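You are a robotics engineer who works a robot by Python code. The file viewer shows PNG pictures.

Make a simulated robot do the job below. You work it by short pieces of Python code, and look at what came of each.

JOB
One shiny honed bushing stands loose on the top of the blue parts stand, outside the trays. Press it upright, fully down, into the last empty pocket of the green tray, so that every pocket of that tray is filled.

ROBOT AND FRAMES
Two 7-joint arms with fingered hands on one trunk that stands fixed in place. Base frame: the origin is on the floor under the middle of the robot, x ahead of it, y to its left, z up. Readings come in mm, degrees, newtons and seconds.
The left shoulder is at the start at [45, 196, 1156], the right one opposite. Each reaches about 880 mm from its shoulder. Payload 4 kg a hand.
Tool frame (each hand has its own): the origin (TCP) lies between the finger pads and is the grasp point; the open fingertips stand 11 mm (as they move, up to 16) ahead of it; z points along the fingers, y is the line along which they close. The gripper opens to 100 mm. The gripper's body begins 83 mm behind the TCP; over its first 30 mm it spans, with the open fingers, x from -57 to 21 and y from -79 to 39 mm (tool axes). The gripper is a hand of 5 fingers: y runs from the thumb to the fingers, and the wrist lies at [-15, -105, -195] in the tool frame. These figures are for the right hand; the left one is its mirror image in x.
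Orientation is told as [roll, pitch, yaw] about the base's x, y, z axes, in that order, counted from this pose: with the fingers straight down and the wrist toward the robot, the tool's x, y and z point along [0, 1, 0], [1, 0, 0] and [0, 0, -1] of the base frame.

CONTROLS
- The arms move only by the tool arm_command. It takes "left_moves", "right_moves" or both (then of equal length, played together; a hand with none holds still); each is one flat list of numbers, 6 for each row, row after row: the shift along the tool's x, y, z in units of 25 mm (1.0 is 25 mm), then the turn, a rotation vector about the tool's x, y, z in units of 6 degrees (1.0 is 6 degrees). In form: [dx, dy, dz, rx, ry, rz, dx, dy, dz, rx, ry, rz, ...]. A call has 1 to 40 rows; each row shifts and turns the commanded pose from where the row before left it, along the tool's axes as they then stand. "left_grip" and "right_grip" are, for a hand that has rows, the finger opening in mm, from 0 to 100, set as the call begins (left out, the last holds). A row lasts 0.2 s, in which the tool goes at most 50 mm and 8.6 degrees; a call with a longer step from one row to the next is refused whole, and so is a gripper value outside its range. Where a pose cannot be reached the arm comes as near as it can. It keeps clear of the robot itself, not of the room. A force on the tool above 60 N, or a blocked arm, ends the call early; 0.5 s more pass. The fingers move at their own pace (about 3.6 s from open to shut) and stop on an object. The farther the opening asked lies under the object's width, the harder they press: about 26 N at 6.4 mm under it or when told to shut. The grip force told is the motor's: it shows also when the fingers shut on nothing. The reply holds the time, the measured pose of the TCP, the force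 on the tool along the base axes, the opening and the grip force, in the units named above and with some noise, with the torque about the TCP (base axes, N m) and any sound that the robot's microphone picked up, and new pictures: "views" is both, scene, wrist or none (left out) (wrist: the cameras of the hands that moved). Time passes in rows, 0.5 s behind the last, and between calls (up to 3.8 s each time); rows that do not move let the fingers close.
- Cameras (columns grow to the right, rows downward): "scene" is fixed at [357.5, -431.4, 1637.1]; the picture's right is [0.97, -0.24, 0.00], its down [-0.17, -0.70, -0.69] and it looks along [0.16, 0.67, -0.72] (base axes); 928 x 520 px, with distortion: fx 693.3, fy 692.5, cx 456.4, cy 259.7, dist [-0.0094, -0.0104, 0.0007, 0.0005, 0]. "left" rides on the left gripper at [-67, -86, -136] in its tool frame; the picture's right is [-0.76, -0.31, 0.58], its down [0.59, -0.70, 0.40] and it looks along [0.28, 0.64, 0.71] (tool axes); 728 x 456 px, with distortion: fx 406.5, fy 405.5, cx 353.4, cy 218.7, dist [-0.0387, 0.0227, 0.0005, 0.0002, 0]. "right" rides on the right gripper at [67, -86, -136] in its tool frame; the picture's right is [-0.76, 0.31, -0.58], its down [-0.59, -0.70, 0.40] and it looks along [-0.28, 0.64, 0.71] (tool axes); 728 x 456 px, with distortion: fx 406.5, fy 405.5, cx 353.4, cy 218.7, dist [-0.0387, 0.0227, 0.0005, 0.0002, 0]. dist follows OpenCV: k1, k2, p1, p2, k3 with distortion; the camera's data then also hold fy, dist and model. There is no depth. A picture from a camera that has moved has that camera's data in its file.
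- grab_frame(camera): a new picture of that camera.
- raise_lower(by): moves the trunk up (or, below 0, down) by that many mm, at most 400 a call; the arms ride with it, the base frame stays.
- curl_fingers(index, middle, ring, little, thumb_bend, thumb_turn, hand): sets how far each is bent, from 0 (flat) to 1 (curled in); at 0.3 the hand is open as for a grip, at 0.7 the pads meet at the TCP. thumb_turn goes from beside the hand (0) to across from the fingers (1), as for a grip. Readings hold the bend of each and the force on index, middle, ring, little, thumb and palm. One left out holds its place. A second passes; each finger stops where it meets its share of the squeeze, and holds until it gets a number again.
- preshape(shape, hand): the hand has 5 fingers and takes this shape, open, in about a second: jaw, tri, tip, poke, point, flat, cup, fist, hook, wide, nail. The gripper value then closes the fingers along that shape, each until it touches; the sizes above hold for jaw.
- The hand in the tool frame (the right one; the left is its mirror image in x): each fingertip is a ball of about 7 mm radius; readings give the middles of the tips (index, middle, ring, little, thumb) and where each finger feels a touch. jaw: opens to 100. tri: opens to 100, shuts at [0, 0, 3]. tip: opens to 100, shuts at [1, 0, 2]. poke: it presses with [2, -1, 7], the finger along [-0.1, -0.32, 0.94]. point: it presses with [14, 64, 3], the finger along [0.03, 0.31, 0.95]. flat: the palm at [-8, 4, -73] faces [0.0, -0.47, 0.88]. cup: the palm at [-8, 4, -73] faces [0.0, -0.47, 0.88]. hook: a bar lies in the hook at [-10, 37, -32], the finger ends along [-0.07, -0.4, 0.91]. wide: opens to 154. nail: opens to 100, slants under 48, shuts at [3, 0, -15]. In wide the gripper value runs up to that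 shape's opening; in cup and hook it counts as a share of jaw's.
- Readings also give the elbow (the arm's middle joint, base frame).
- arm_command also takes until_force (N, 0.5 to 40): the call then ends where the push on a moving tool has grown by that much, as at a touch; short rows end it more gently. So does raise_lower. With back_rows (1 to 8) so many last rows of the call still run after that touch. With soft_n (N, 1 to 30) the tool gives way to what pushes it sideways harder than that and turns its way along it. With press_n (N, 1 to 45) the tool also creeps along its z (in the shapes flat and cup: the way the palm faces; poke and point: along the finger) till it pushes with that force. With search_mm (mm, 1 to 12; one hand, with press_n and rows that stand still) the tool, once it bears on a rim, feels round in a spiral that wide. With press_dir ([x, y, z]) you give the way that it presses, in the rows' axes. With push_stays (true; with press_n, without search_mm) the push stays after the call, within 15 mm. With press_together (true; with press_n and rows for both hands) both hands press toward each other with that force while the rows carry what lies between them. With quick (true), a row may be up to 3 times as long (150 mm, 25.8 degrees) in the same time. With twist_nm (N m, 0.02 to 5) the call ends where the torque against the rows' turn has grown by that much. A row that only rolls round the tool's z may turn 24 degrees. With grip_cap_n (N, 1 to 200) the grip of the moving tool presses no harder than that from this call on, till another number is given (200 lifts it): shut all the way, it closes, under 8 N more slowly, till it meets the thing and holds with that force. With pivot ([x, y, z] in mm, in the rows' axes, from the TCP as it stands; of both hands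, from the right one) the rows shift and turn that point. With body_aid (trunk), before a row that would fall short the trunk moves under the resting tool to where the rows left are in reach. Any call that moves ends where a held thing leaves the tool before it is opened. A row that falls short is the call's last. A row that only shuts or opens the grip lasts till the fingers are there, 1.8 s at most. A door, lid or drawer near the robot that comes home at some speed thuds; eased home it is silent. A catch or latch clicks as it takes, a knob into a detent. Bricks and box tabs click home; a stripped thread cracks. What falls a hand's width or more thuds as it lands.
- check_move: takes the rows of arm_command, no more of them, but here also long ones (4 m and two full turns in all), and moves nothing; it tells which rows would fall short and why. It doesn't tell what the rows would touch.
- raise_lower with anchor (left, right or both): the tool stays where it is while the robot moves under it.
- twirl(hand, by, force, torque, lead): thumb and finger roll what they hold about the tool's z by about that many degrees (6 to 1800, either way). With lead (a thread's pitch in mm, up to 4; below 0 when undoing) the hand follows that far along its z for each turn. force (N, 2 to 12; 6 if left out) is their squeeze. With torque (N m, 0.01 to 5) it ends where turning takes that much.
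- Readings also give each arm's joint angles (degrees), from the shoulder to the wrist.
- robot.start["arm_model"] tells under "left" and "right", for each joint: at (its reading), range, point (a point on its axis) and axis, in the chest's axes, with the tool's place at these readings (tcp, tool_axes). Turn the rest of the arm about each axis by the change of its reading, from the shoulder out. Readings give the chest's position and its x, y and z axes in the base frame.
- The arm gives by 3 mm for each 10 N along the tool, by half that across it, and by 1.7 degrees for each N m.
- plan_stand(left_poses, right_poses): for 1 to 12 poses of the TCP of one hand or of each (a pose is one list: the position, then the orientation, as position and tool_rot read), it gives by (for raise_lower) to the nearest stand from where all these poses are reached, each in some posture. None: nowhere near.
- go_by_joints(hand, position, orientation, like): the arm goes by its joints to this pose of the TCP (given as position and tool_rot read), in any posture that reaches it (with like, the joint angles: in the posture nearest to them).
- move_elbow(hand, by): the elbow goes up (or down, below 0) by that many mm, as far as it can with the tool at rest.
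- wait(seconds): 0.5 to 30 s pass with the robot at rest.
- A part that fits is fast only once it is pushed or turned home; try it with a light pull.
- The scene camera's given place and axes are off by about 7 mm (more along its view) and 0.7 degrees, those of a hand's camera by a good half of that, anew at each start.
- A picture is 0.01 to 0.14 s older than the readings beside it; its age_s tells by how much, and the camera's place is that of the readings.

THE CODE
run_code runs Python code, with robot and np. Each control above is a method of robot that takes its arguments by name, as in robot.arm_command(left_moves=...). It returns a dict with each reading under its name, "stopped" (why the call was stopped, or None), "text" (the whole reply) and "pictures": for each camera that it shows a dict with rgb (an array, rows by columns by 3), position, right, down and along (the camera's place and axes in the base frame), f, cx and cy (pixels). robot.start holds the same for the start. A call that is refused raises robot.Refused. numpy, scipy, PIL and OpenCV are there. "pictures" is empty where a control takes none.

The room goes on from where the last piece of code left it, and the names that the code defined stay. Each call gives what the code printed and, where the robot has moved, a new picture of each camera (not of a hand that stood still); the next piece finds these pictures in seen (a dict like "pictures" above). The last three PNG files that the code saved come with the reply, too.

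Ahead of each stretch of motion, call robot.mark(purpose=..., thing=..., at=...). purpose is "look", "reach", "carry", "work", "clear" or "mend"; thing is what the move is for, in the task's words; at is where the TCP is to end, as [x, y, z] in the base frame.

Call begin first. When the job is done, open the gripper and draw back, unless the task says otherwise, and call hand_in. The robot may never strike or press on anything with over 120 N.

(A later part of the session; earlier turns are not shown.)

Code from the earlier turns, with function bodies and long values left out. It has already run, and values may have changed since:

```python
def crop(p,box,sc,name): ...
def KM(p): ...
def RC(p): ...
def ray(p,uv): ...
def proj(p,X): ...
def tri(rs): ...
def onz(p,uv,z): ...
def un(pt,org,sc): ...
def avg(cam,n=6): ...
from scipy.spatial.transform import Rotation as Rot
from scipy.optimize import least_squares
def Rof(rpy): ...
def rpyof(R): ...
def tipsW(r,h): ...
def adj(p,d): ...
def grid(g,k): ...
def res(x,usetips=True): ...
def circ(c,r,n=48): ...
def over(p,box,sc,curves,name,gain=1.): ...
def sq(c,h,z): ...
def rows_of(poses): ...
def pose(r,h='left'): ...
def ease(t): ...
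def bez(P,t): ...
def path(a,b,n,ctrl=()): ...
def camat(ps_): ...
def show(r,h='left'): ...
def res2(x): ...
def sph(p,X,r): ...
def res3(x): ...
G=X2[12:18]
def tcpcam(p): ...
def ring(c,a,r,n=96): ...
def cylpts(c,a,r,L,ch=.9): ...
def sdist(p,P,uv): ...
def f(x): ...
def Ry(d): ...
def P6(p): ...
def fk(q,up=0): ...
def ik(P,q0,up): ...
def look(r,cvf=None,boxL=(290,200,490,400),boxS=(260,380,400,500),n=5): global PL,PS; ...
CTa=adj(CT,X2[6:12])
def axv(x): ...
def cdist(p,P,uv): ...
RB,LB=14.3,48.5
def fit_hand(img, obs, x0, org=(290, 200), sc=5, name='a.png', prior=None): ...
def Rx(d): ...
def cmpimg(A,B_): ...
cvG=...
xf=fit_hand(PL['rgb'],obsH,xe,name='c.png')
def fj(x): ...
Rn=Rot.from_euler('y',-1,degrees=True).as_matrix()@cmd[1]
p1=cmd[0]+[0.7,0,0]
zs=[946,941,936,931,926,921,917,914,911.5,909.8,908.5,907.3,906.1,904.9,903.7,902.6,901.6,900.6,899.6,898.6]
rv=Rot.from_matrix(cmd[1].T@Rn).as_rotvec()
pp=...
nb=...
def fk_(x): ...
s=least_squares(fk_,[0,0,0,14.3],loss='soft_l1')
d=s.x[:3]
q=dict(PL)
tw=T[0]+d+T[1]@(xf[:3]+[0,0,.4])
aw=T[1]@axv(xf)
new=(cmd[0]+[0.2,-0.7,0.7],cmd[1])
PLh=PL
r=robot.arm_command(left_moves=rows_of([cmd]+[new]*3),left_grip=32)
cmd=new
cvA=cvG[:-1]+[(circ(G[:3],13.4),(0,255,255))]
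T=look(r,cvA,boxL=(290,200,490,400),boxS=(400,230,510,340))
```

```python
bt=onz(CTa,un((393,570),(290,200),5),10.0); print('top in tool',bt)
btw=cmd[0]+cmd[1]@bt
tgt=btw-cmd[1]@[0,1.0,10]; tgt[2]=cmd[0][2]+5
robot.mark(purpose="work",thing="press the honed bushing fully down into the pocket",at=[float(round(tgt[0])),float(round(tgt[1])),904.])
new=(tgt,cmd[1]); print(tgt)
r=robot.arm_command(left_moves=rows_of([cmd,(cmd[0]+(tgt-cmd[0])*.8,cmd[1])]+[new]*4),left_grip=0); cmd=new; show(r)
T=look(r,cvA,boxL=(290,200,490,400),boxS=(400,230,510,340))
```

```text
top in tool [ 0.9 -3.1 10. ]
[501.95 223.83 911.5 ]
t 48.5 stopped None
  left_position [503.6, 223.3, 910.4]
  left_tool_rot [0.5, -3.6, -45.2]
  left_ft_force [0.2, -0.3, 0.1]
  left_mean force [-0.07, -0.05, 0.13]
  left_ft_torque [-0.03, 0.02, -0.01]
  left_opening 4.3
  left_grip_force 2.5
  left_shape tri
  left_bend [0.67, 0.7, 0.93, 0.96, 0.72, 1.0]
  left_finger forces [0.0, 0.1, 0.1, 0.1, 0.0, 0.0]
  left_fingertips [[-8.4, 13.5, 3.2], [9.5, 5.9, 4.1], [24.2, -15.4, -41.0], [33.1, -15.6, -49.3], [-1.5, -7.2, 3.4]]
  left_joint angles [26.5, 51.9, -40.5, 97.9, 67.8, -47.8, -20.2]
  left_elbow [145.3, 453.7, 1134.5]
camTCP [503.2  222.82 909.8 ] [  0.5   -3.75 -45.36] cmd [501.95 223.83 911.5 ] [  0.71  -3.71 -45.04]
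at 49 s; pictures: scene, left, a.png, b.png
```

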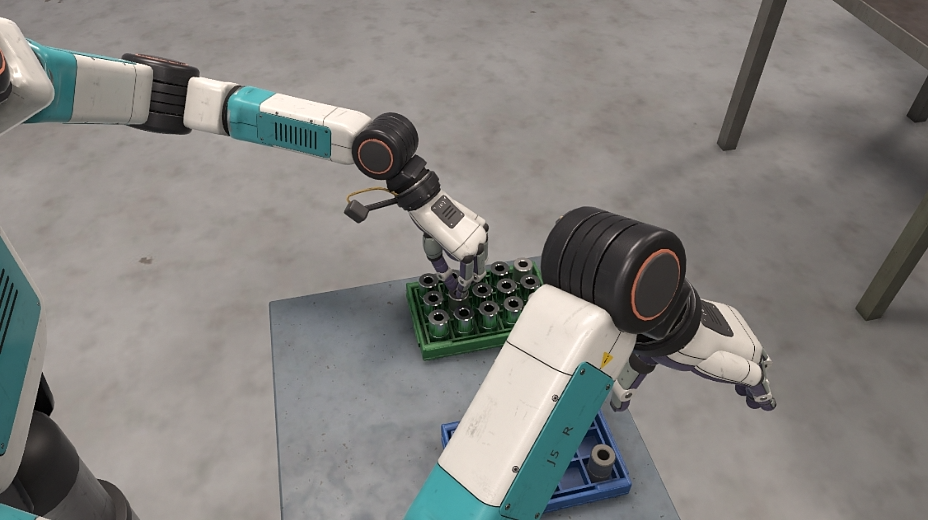

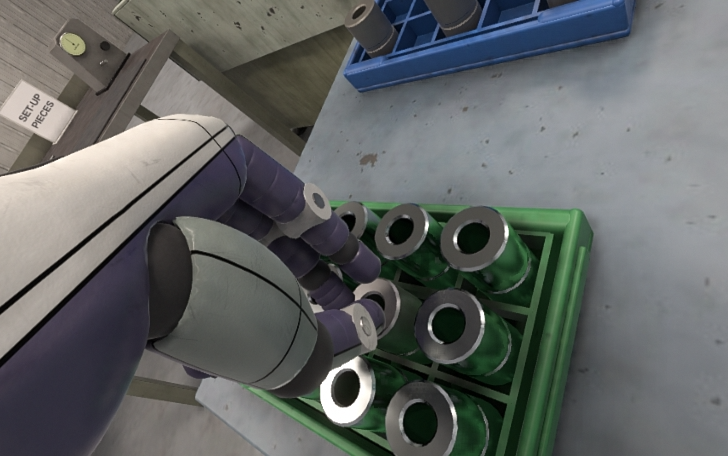

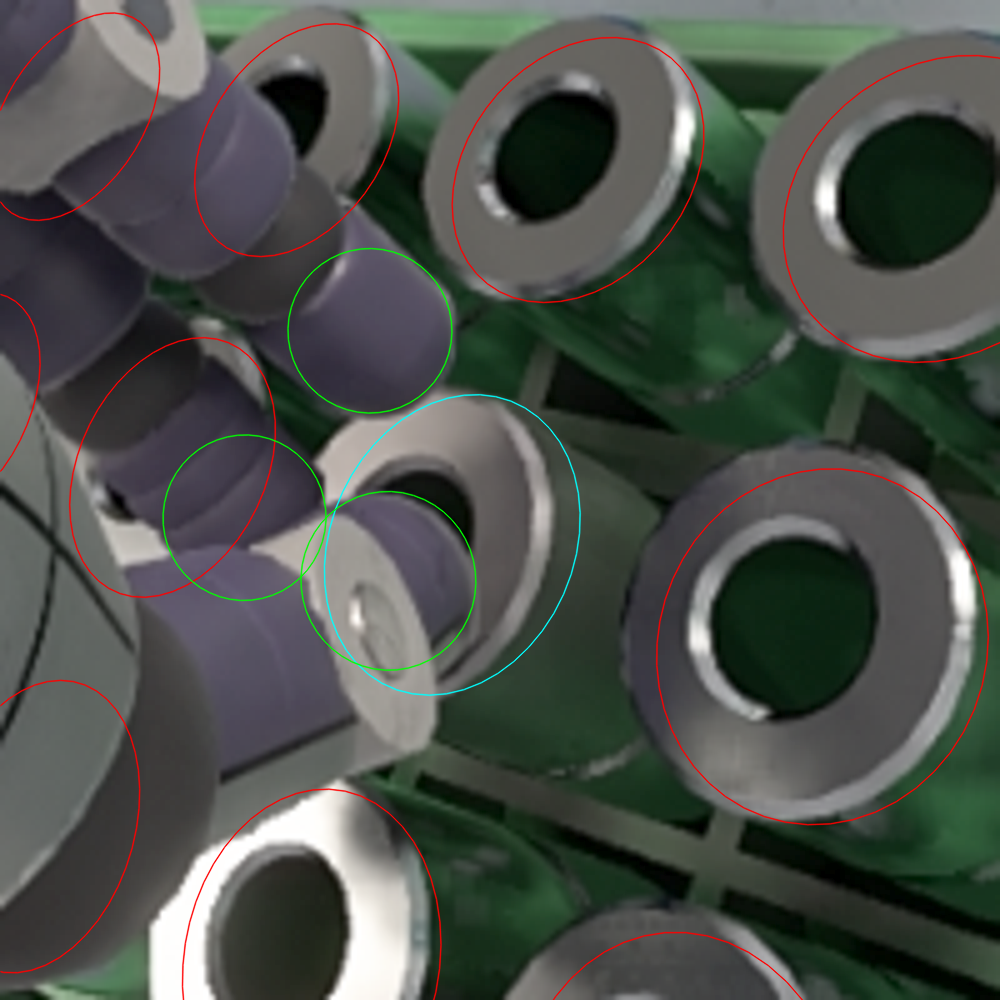

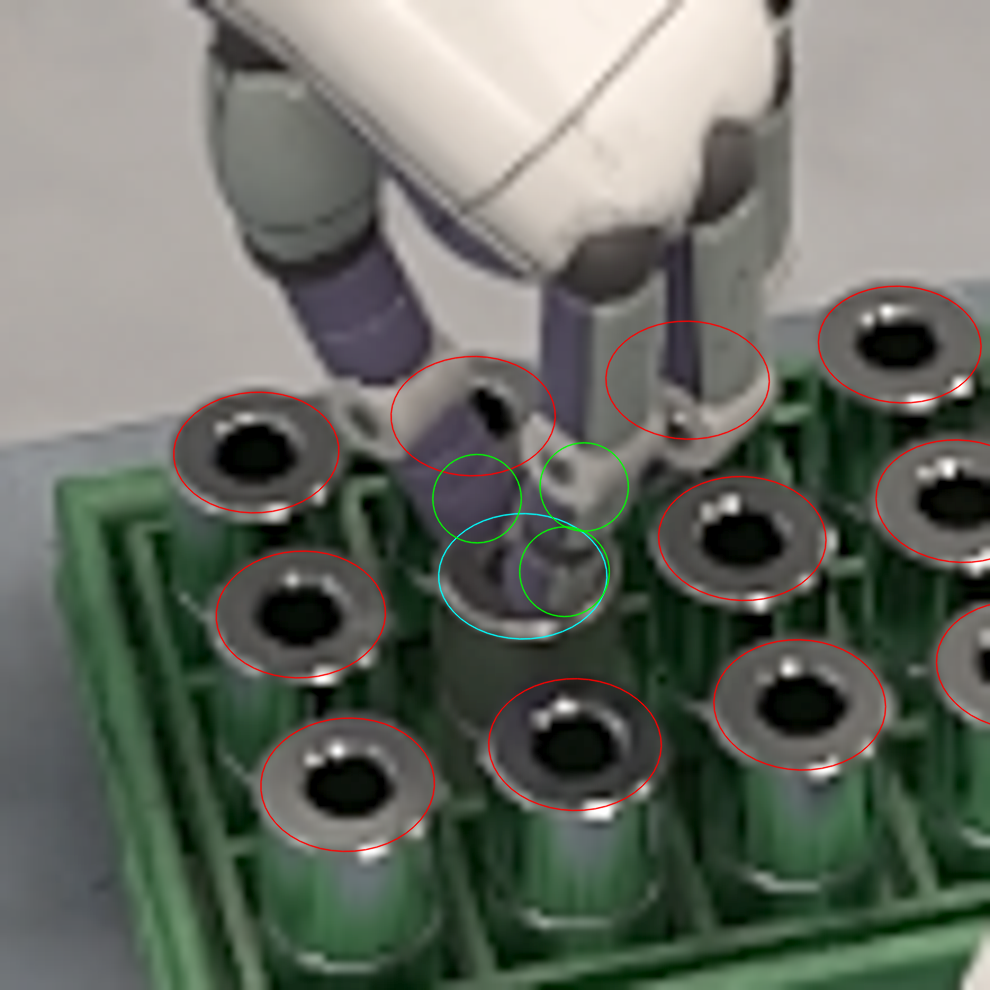

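```python
PLh=PL;PSh=PS
dn=[float(v) for v in cmd[1].T@[0,0,-1]]
r=robot.arm_command(left_moves=[0.]*6*9,press_n=15,press_dir=dn); print(r['text'].split('right_position')[0]); print(r['text'].split('chest axes')[1])
cmd=(np.array(r['left_position']),cmd[1])
T=look(r,cvA,boxL=(290,200,490,400),boxS=(400,230,510,340))
```

```text
t: 50.9
left_position: [506.3, 220.2, 904.4]
left_tool_rot: [0.9, -4.5, -45.3]
left_ft_force: [2.9, -2.4, 13.2]
left_mean force: [0.0, 0.2, 11.5]
left_ft_torque: [0.08, -0.1, -0.06]
left_opening: 1.6
left_grip_force: 9.8
left_shape: tri
left_bend: [0.68, 0.73, 1.0, 1.0, 0.72, 1.0]
left_finger forces: [0.1, 16.5, 0.1, 0.0, 0.0, 0.0]
left_fingertips: [[-7.1, 10.6, 3.5], [8.8, -1.4, 2.1], [23.7, -19.5, -52.6], [31.8, -18.4, -61.2], [-2.6, 1.3, -0.5]]
left_touch: [-, [9.0, -0.7, 7.3], -, -, -]
left_joint angles: [26.3, 51.1, -40.6, 96.7, 67.5, -46.5, -21.3]
left_elbow: [143.2, 453.3, 1126.4]

: [[0.9999, -0.0003, -0.015], [0.0003, 1.0, 0.0006], [0.015, -0.0006, 0.9999]]
camTCP [506.2  221.14 904.82] [  1.07  -4.48 -45.32] cmd [506.3 220.2 904.4] [  0.71  -3.71 -45.04]
at 51 s; pictures: scene, left, a.png, b.png
```

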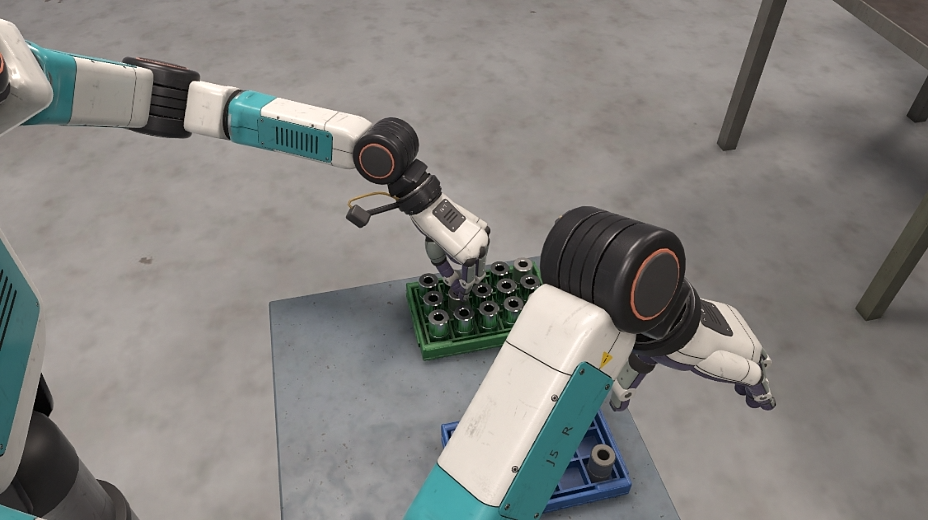

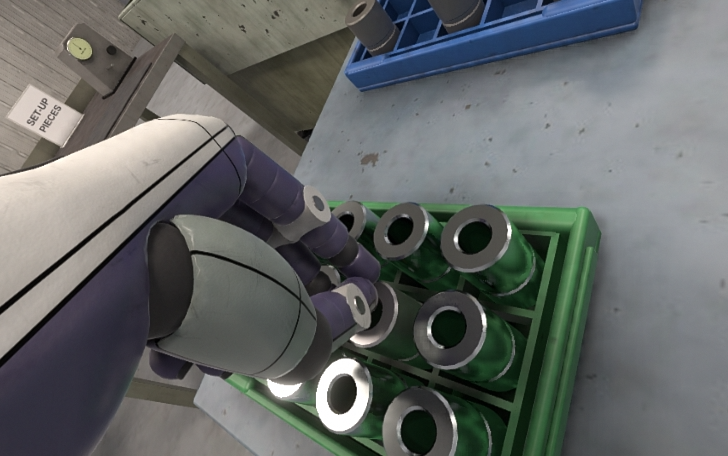

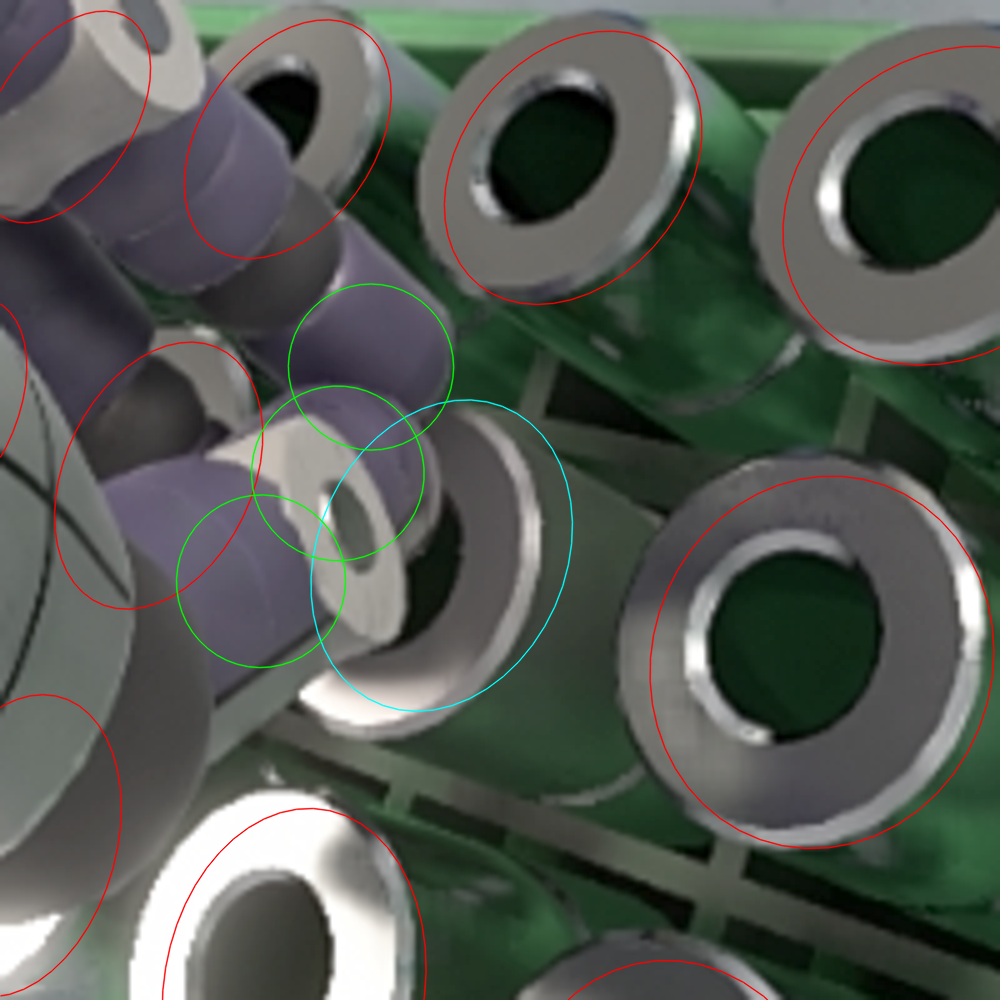

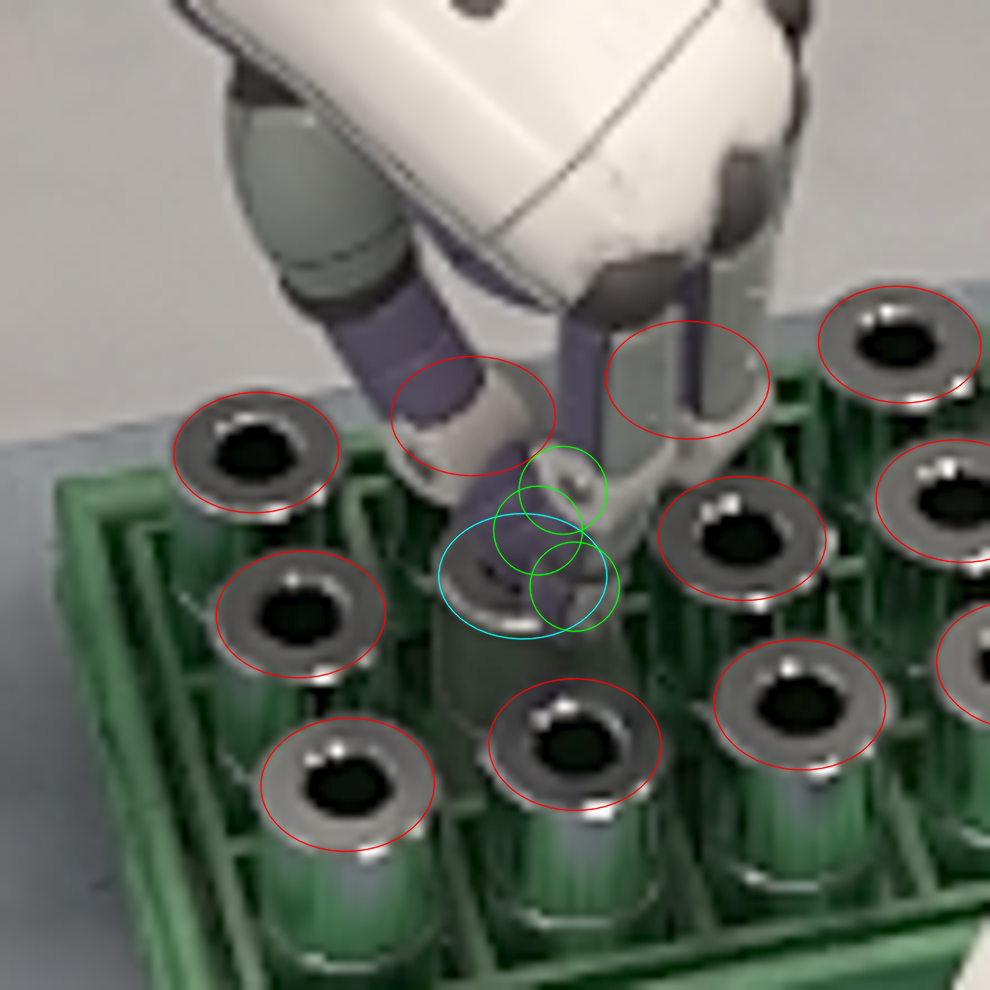

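```python
robot.mark(purpose="clear",thing="honed bushing in the green tray",at=[485,250,1030])
new=(cmd[0]+[0,0,55],cmd[1])
r=robot.arm_command(left_moves=rows_of(path(cmd,new,6))); show(r)
cmd=pose(r)
T=look(r,[],boxL=(320,220,550,450),boxS=(400,250,510,360),n=8)
over(PL,(330,225,550,445),5,[],'a.png',1.3); over(PS,(415,260,505,340),12,[],'b.png',1.3)
```

```text
t 52.5 stopped None
  left_position [500.9, 223.7, 949.8]
  left_tool_rot [0.7, -3.9, -45.4]
  left_ft_force [0.7, 0.1, 0.0]
  left_ft_torque [-0.02, -0.02, 0.02]
  left_opening 0.1
  left_grip_force 2.9
  left_shape tri
  left_bend [0.65, 0.72, 0.98, 1.0, 0.72, 1.0]
  left_finger forces [0.1, 0.0, 0.0, 0.0, 0.0, 0.0]
  left_fingertips [[-7.8, 13.2, 4.6], [8.8, 1.0, 1.0], [23.2, -19.4, -48.9], [33.1, -18.0, -57.0], [-3.3, -0.1, 1.1]]
  left_joint angles [28.3, 54.4, -38.8, 102.7, 68.5, -51.4, -16.7]
  left_elbow [143.7, 462.8, 1146.4]
camTCP [501.82 224.1  950.95] [  0.75  -4.14 -45.42] cmd [500.9 223.7 949.8] [  0.7  -3.9 -45.4]
at 53 s; pictures: scene, left, a.png, b.png
```

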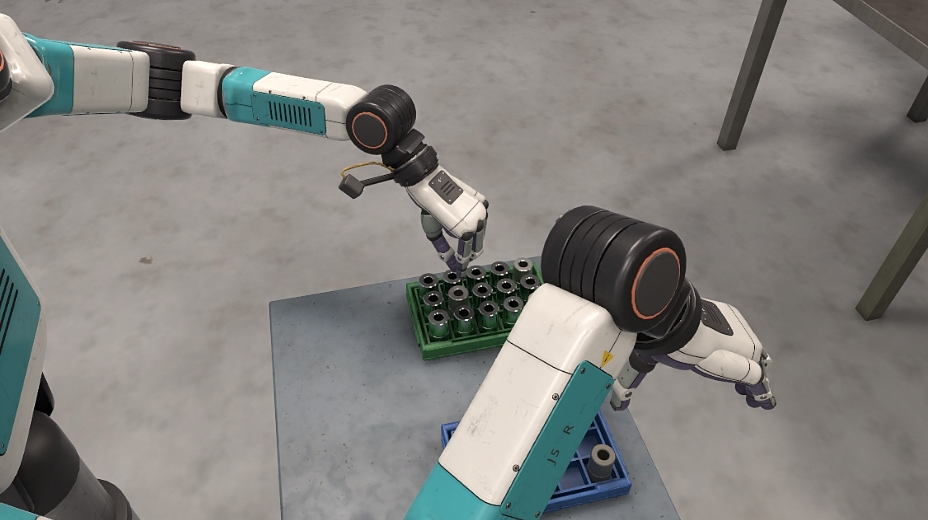

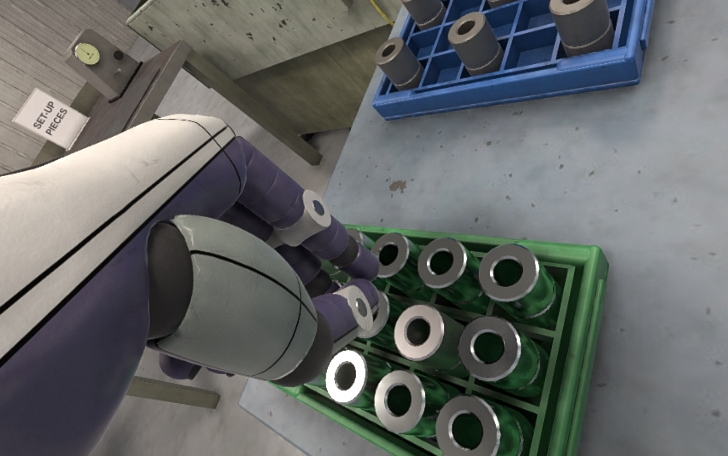

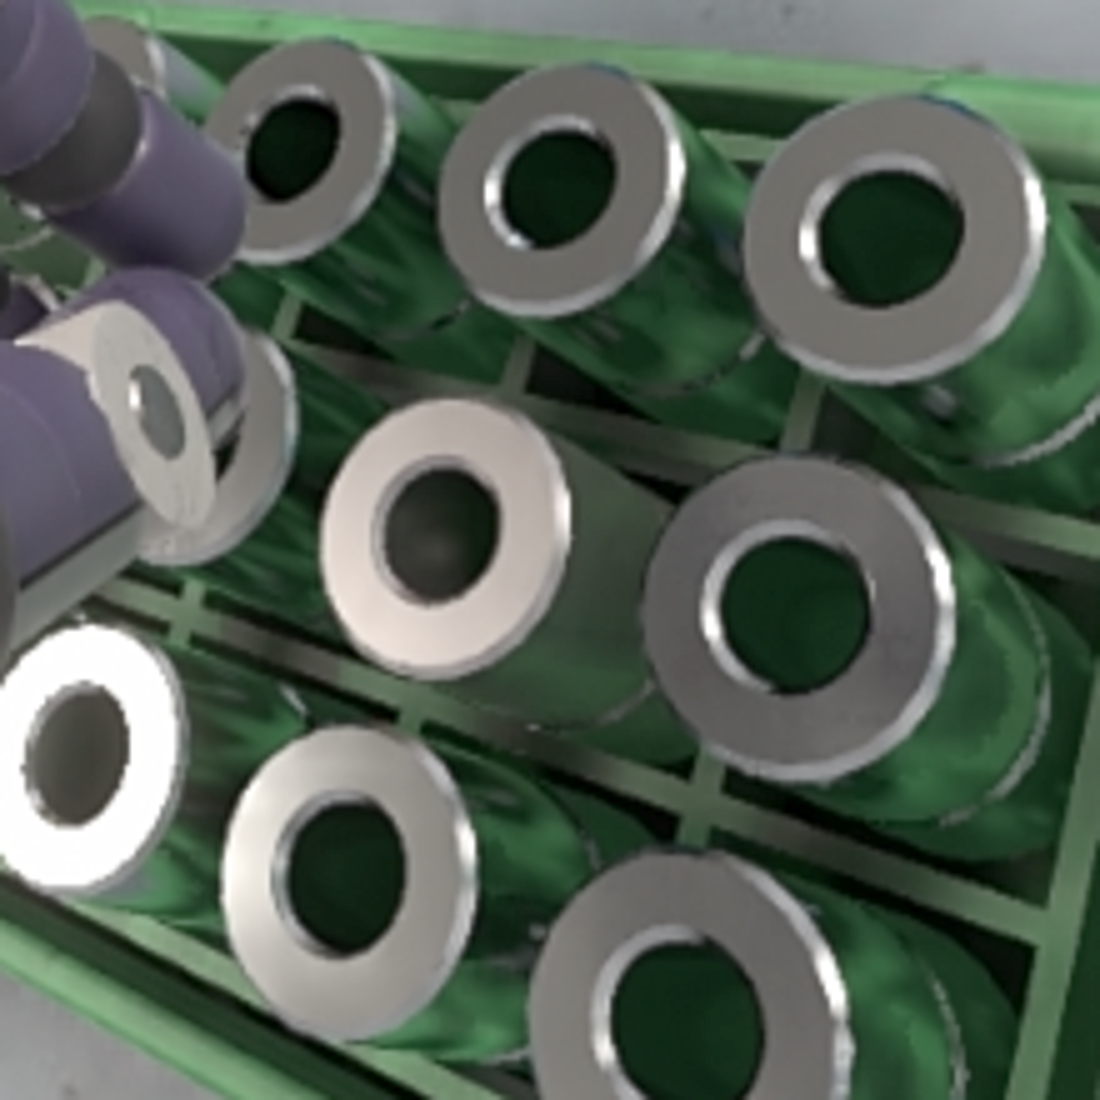

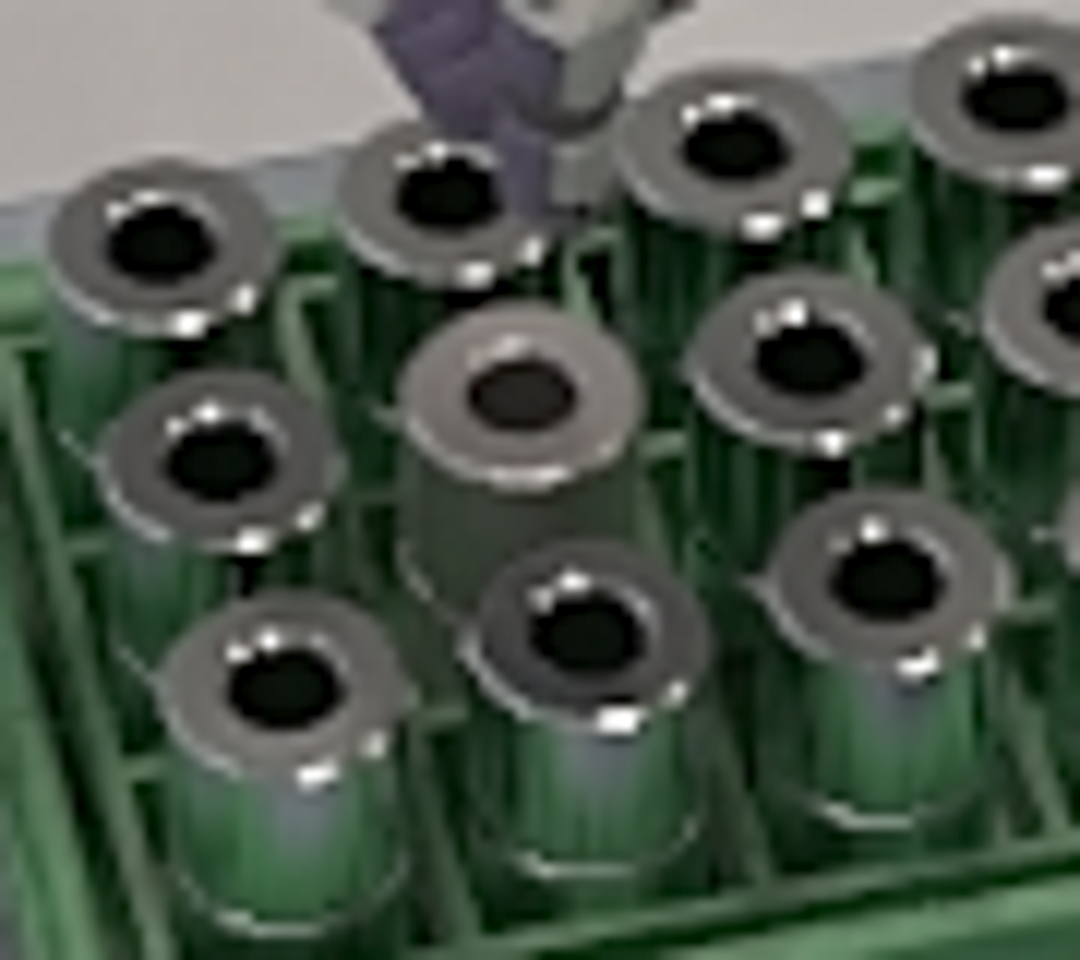

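```python
hl={(2,2):(289,144),(2,1):(550,182),(2,0):(881,231),(1,1):(435,529),(1,0):(786,607),(0,2):(76,755),(0,1):(339,873),(0,0):(678,1022)}
hs={(0,0):(161,243),(0,1):(450,194),(0,2):(735,146),(1,0):(221,460),(1,1):(522,394),(1,2):(808,357),(2,0):(284,687),(2,1):(587,633),(2,2):(886,579)}
XX={}
for k in sorted(hl):
    XX[k],e=tri([ray(PL,un(hl[k],(330,225),5)),ray(PS,un(hs[k],(415,260),12))]); print(k,XX[k],XX[k]-grid(G,k),np.round(e[0],2))
print('relative to neighbours',XX[(1,1)]-grid(G,(1,1))-np.mean([XX[k]-grid(G,k) for k in XX if k!=(1,1)],0))
```

```text
(0, 0) [467.91 256.54 893.4 ] [ 0.67 -0.23  0.75] 0.99
(0, 1) [503.91 256.68 893.63] [ 0.6  -0.08  0.98] 1.08
(0, 2) [539.75 256.71 893.86] [ 0.37 -0.06  1.21] 1.14
(1, 0) [467.99 220.51 893.12] [ 0.76 -0.25  0.48] 0.96
(1, 1) [505.08 222.59 893.57] [1.78 1.83 0.93] 1.04
(2, 0) [468.02 184.32 893.27] [ 0.79 -0.43  0.62] 0.93
(2, 1) [504.03 184.31 893.63] [ 0.73 -0.43  0.99] 1.03
(2, 2) [539.83 184.4  893.79] [ 0.46 -0.35  1.14] 0.91
relative to neighbours [1.15 2.09 0.04]
at 53 s; pictures: none, as the robot has not moved
```

```python
new=(np.array([470.,275,1040]),Rof([0,0,-40]))
robot.mark(purpose="clear",thing="green tray",at=[470,275,1040])
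pp=path(cmd,new,10,ctrl=[cmd[0]+[-5,10,45]])
c=robot.check_move(left_moves=rows_of(pp)); print(c['text'])
if 'every row is in reach' in c['text']:
    r=robot.arm_command(left_moves=rows_of(pp+[new]*4),left_grip=100); cmd=new; show(r)
    T=look(r,[],n=5)
    over(PL,(330,150,630,400),3.5,[],'a.png',1.3); over(PS,(395,240,565,375),6,cvA,'b.png',1.3)
```

```text
every row is in reach
left fingertips at the last pose, as now bent (base frame): [[476.0, 260.0, 1037.0], [478.0, 281.0, 1039.0], [472.0, 304.0, 1090.0], [478.0, 311.0, 1098.0], [470.0, 272.0, 1040.0]]
t 55.5 stopped None
  left_position [472.0, 275.2, 1039.6]
  left_tool_rot [0.1, 0.0, -39.9]
  left_ft_force [0.3, 0.3, 0.2]
  left_mean force [-0.09, 0.29, 0.04]
  left_ft_torque [-0.02, 0.03, -0.01]
  left_opening 99.8
  left_grip_force 0.1
  left_shape tri
  left_bend [0.3, 0.3, 0.94, 0.96, 0.28, 0.98]
  left_finger forces [0.0, 0.1, 0.0, 0.0, 0.1, 0.0]
  left_fingertips [[-8.3, 54.6, -0.7], [9.4, 56.9, 4.5], [23.2, -17.0, -40.0], [33.2, -14.7, -48.9], [0.3, -58.8, 3.4]]
  left_joint angles [30.4, 66.6, -32.6, 112.5, 75.3, -60.1, -7.4]
  left_elbow [124.3, 506.0, 1208.3]
camTCP [ 471.76  275.73 1040.31] [ -0.   -0.2 -40. ] cmd [ 470.  275. 1040.] [  0.   0. -40.]
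at 56 s; pictures: scene, left, a.png, b.png
```

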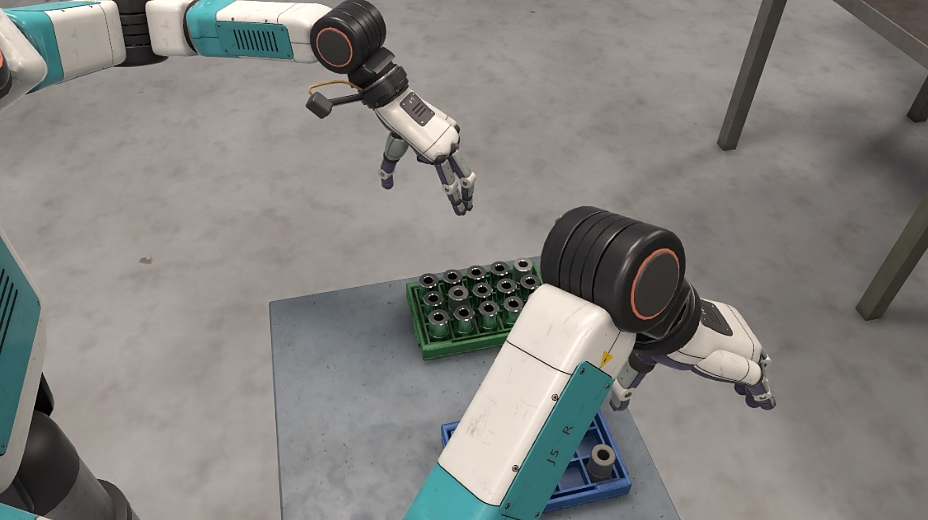

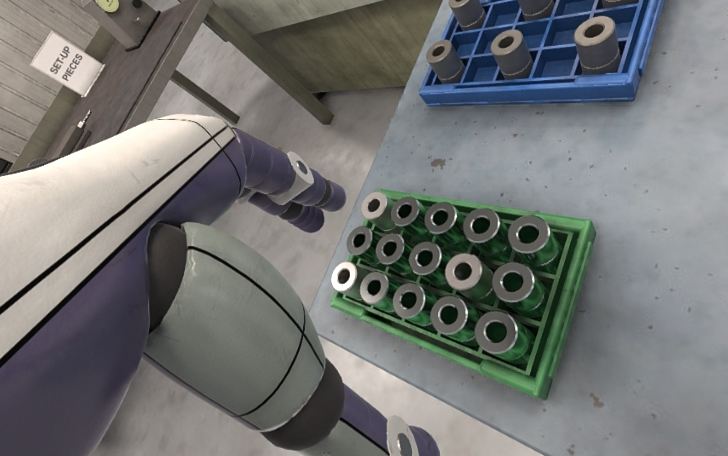

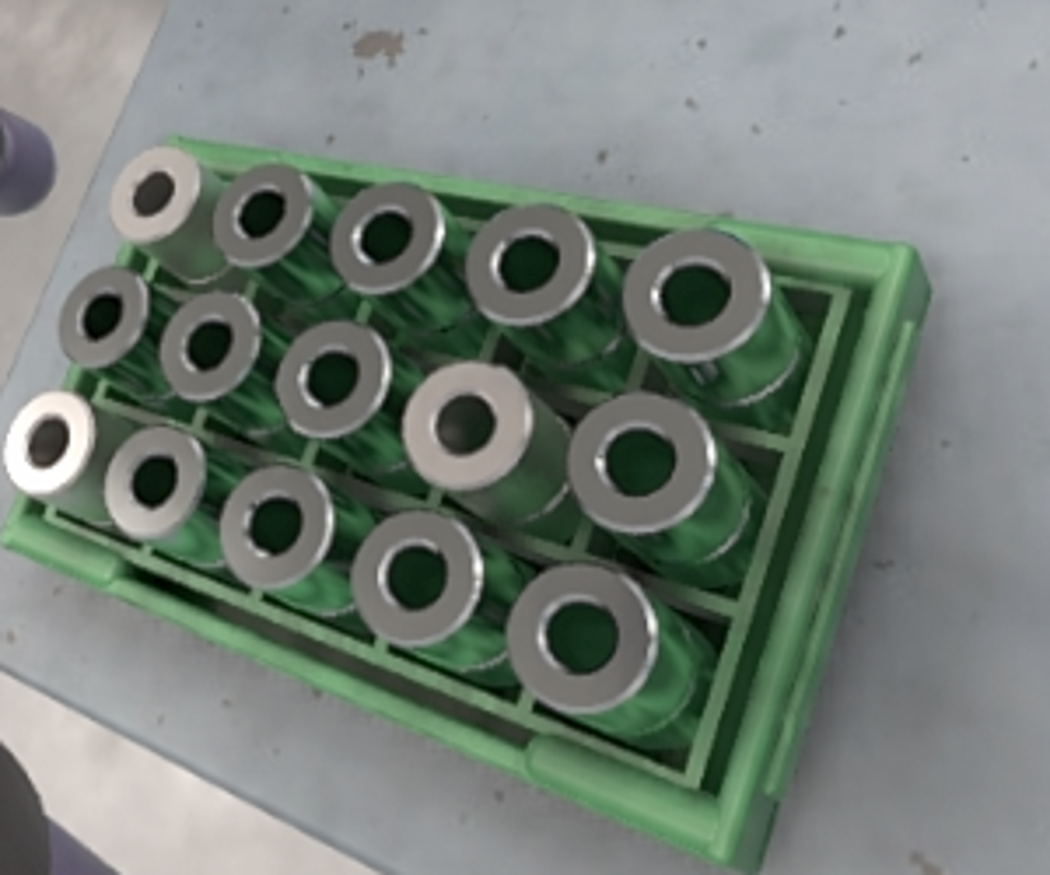

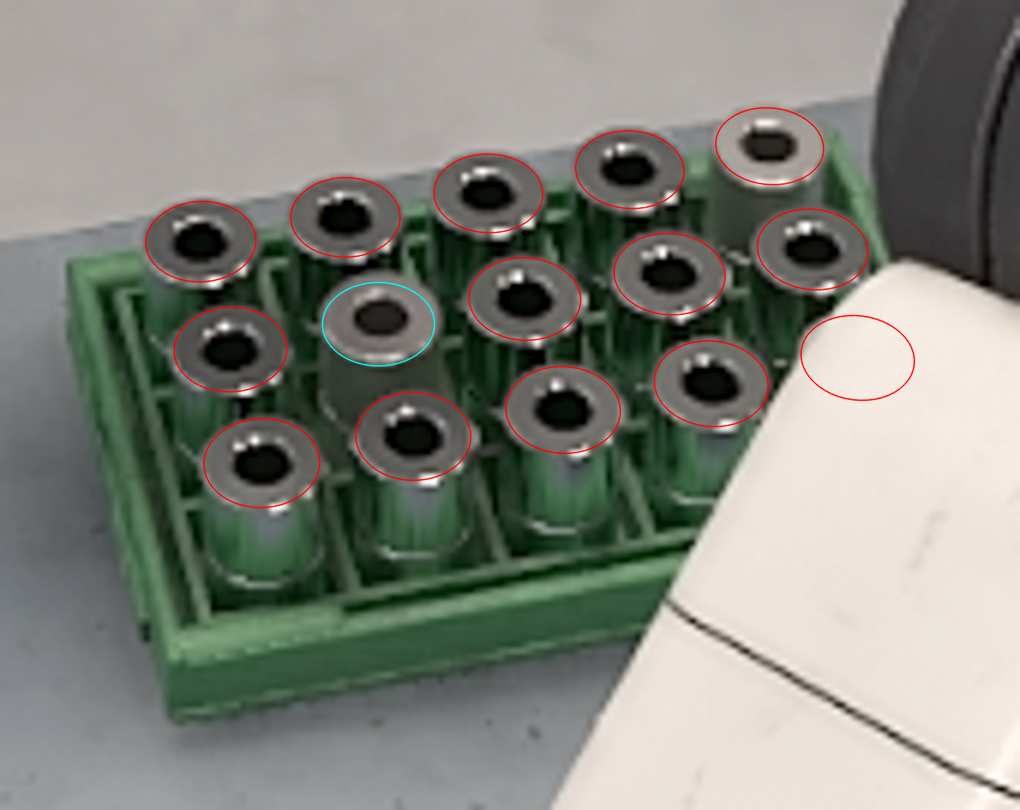

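Request:
hand_in()

```text
Handed in.
```

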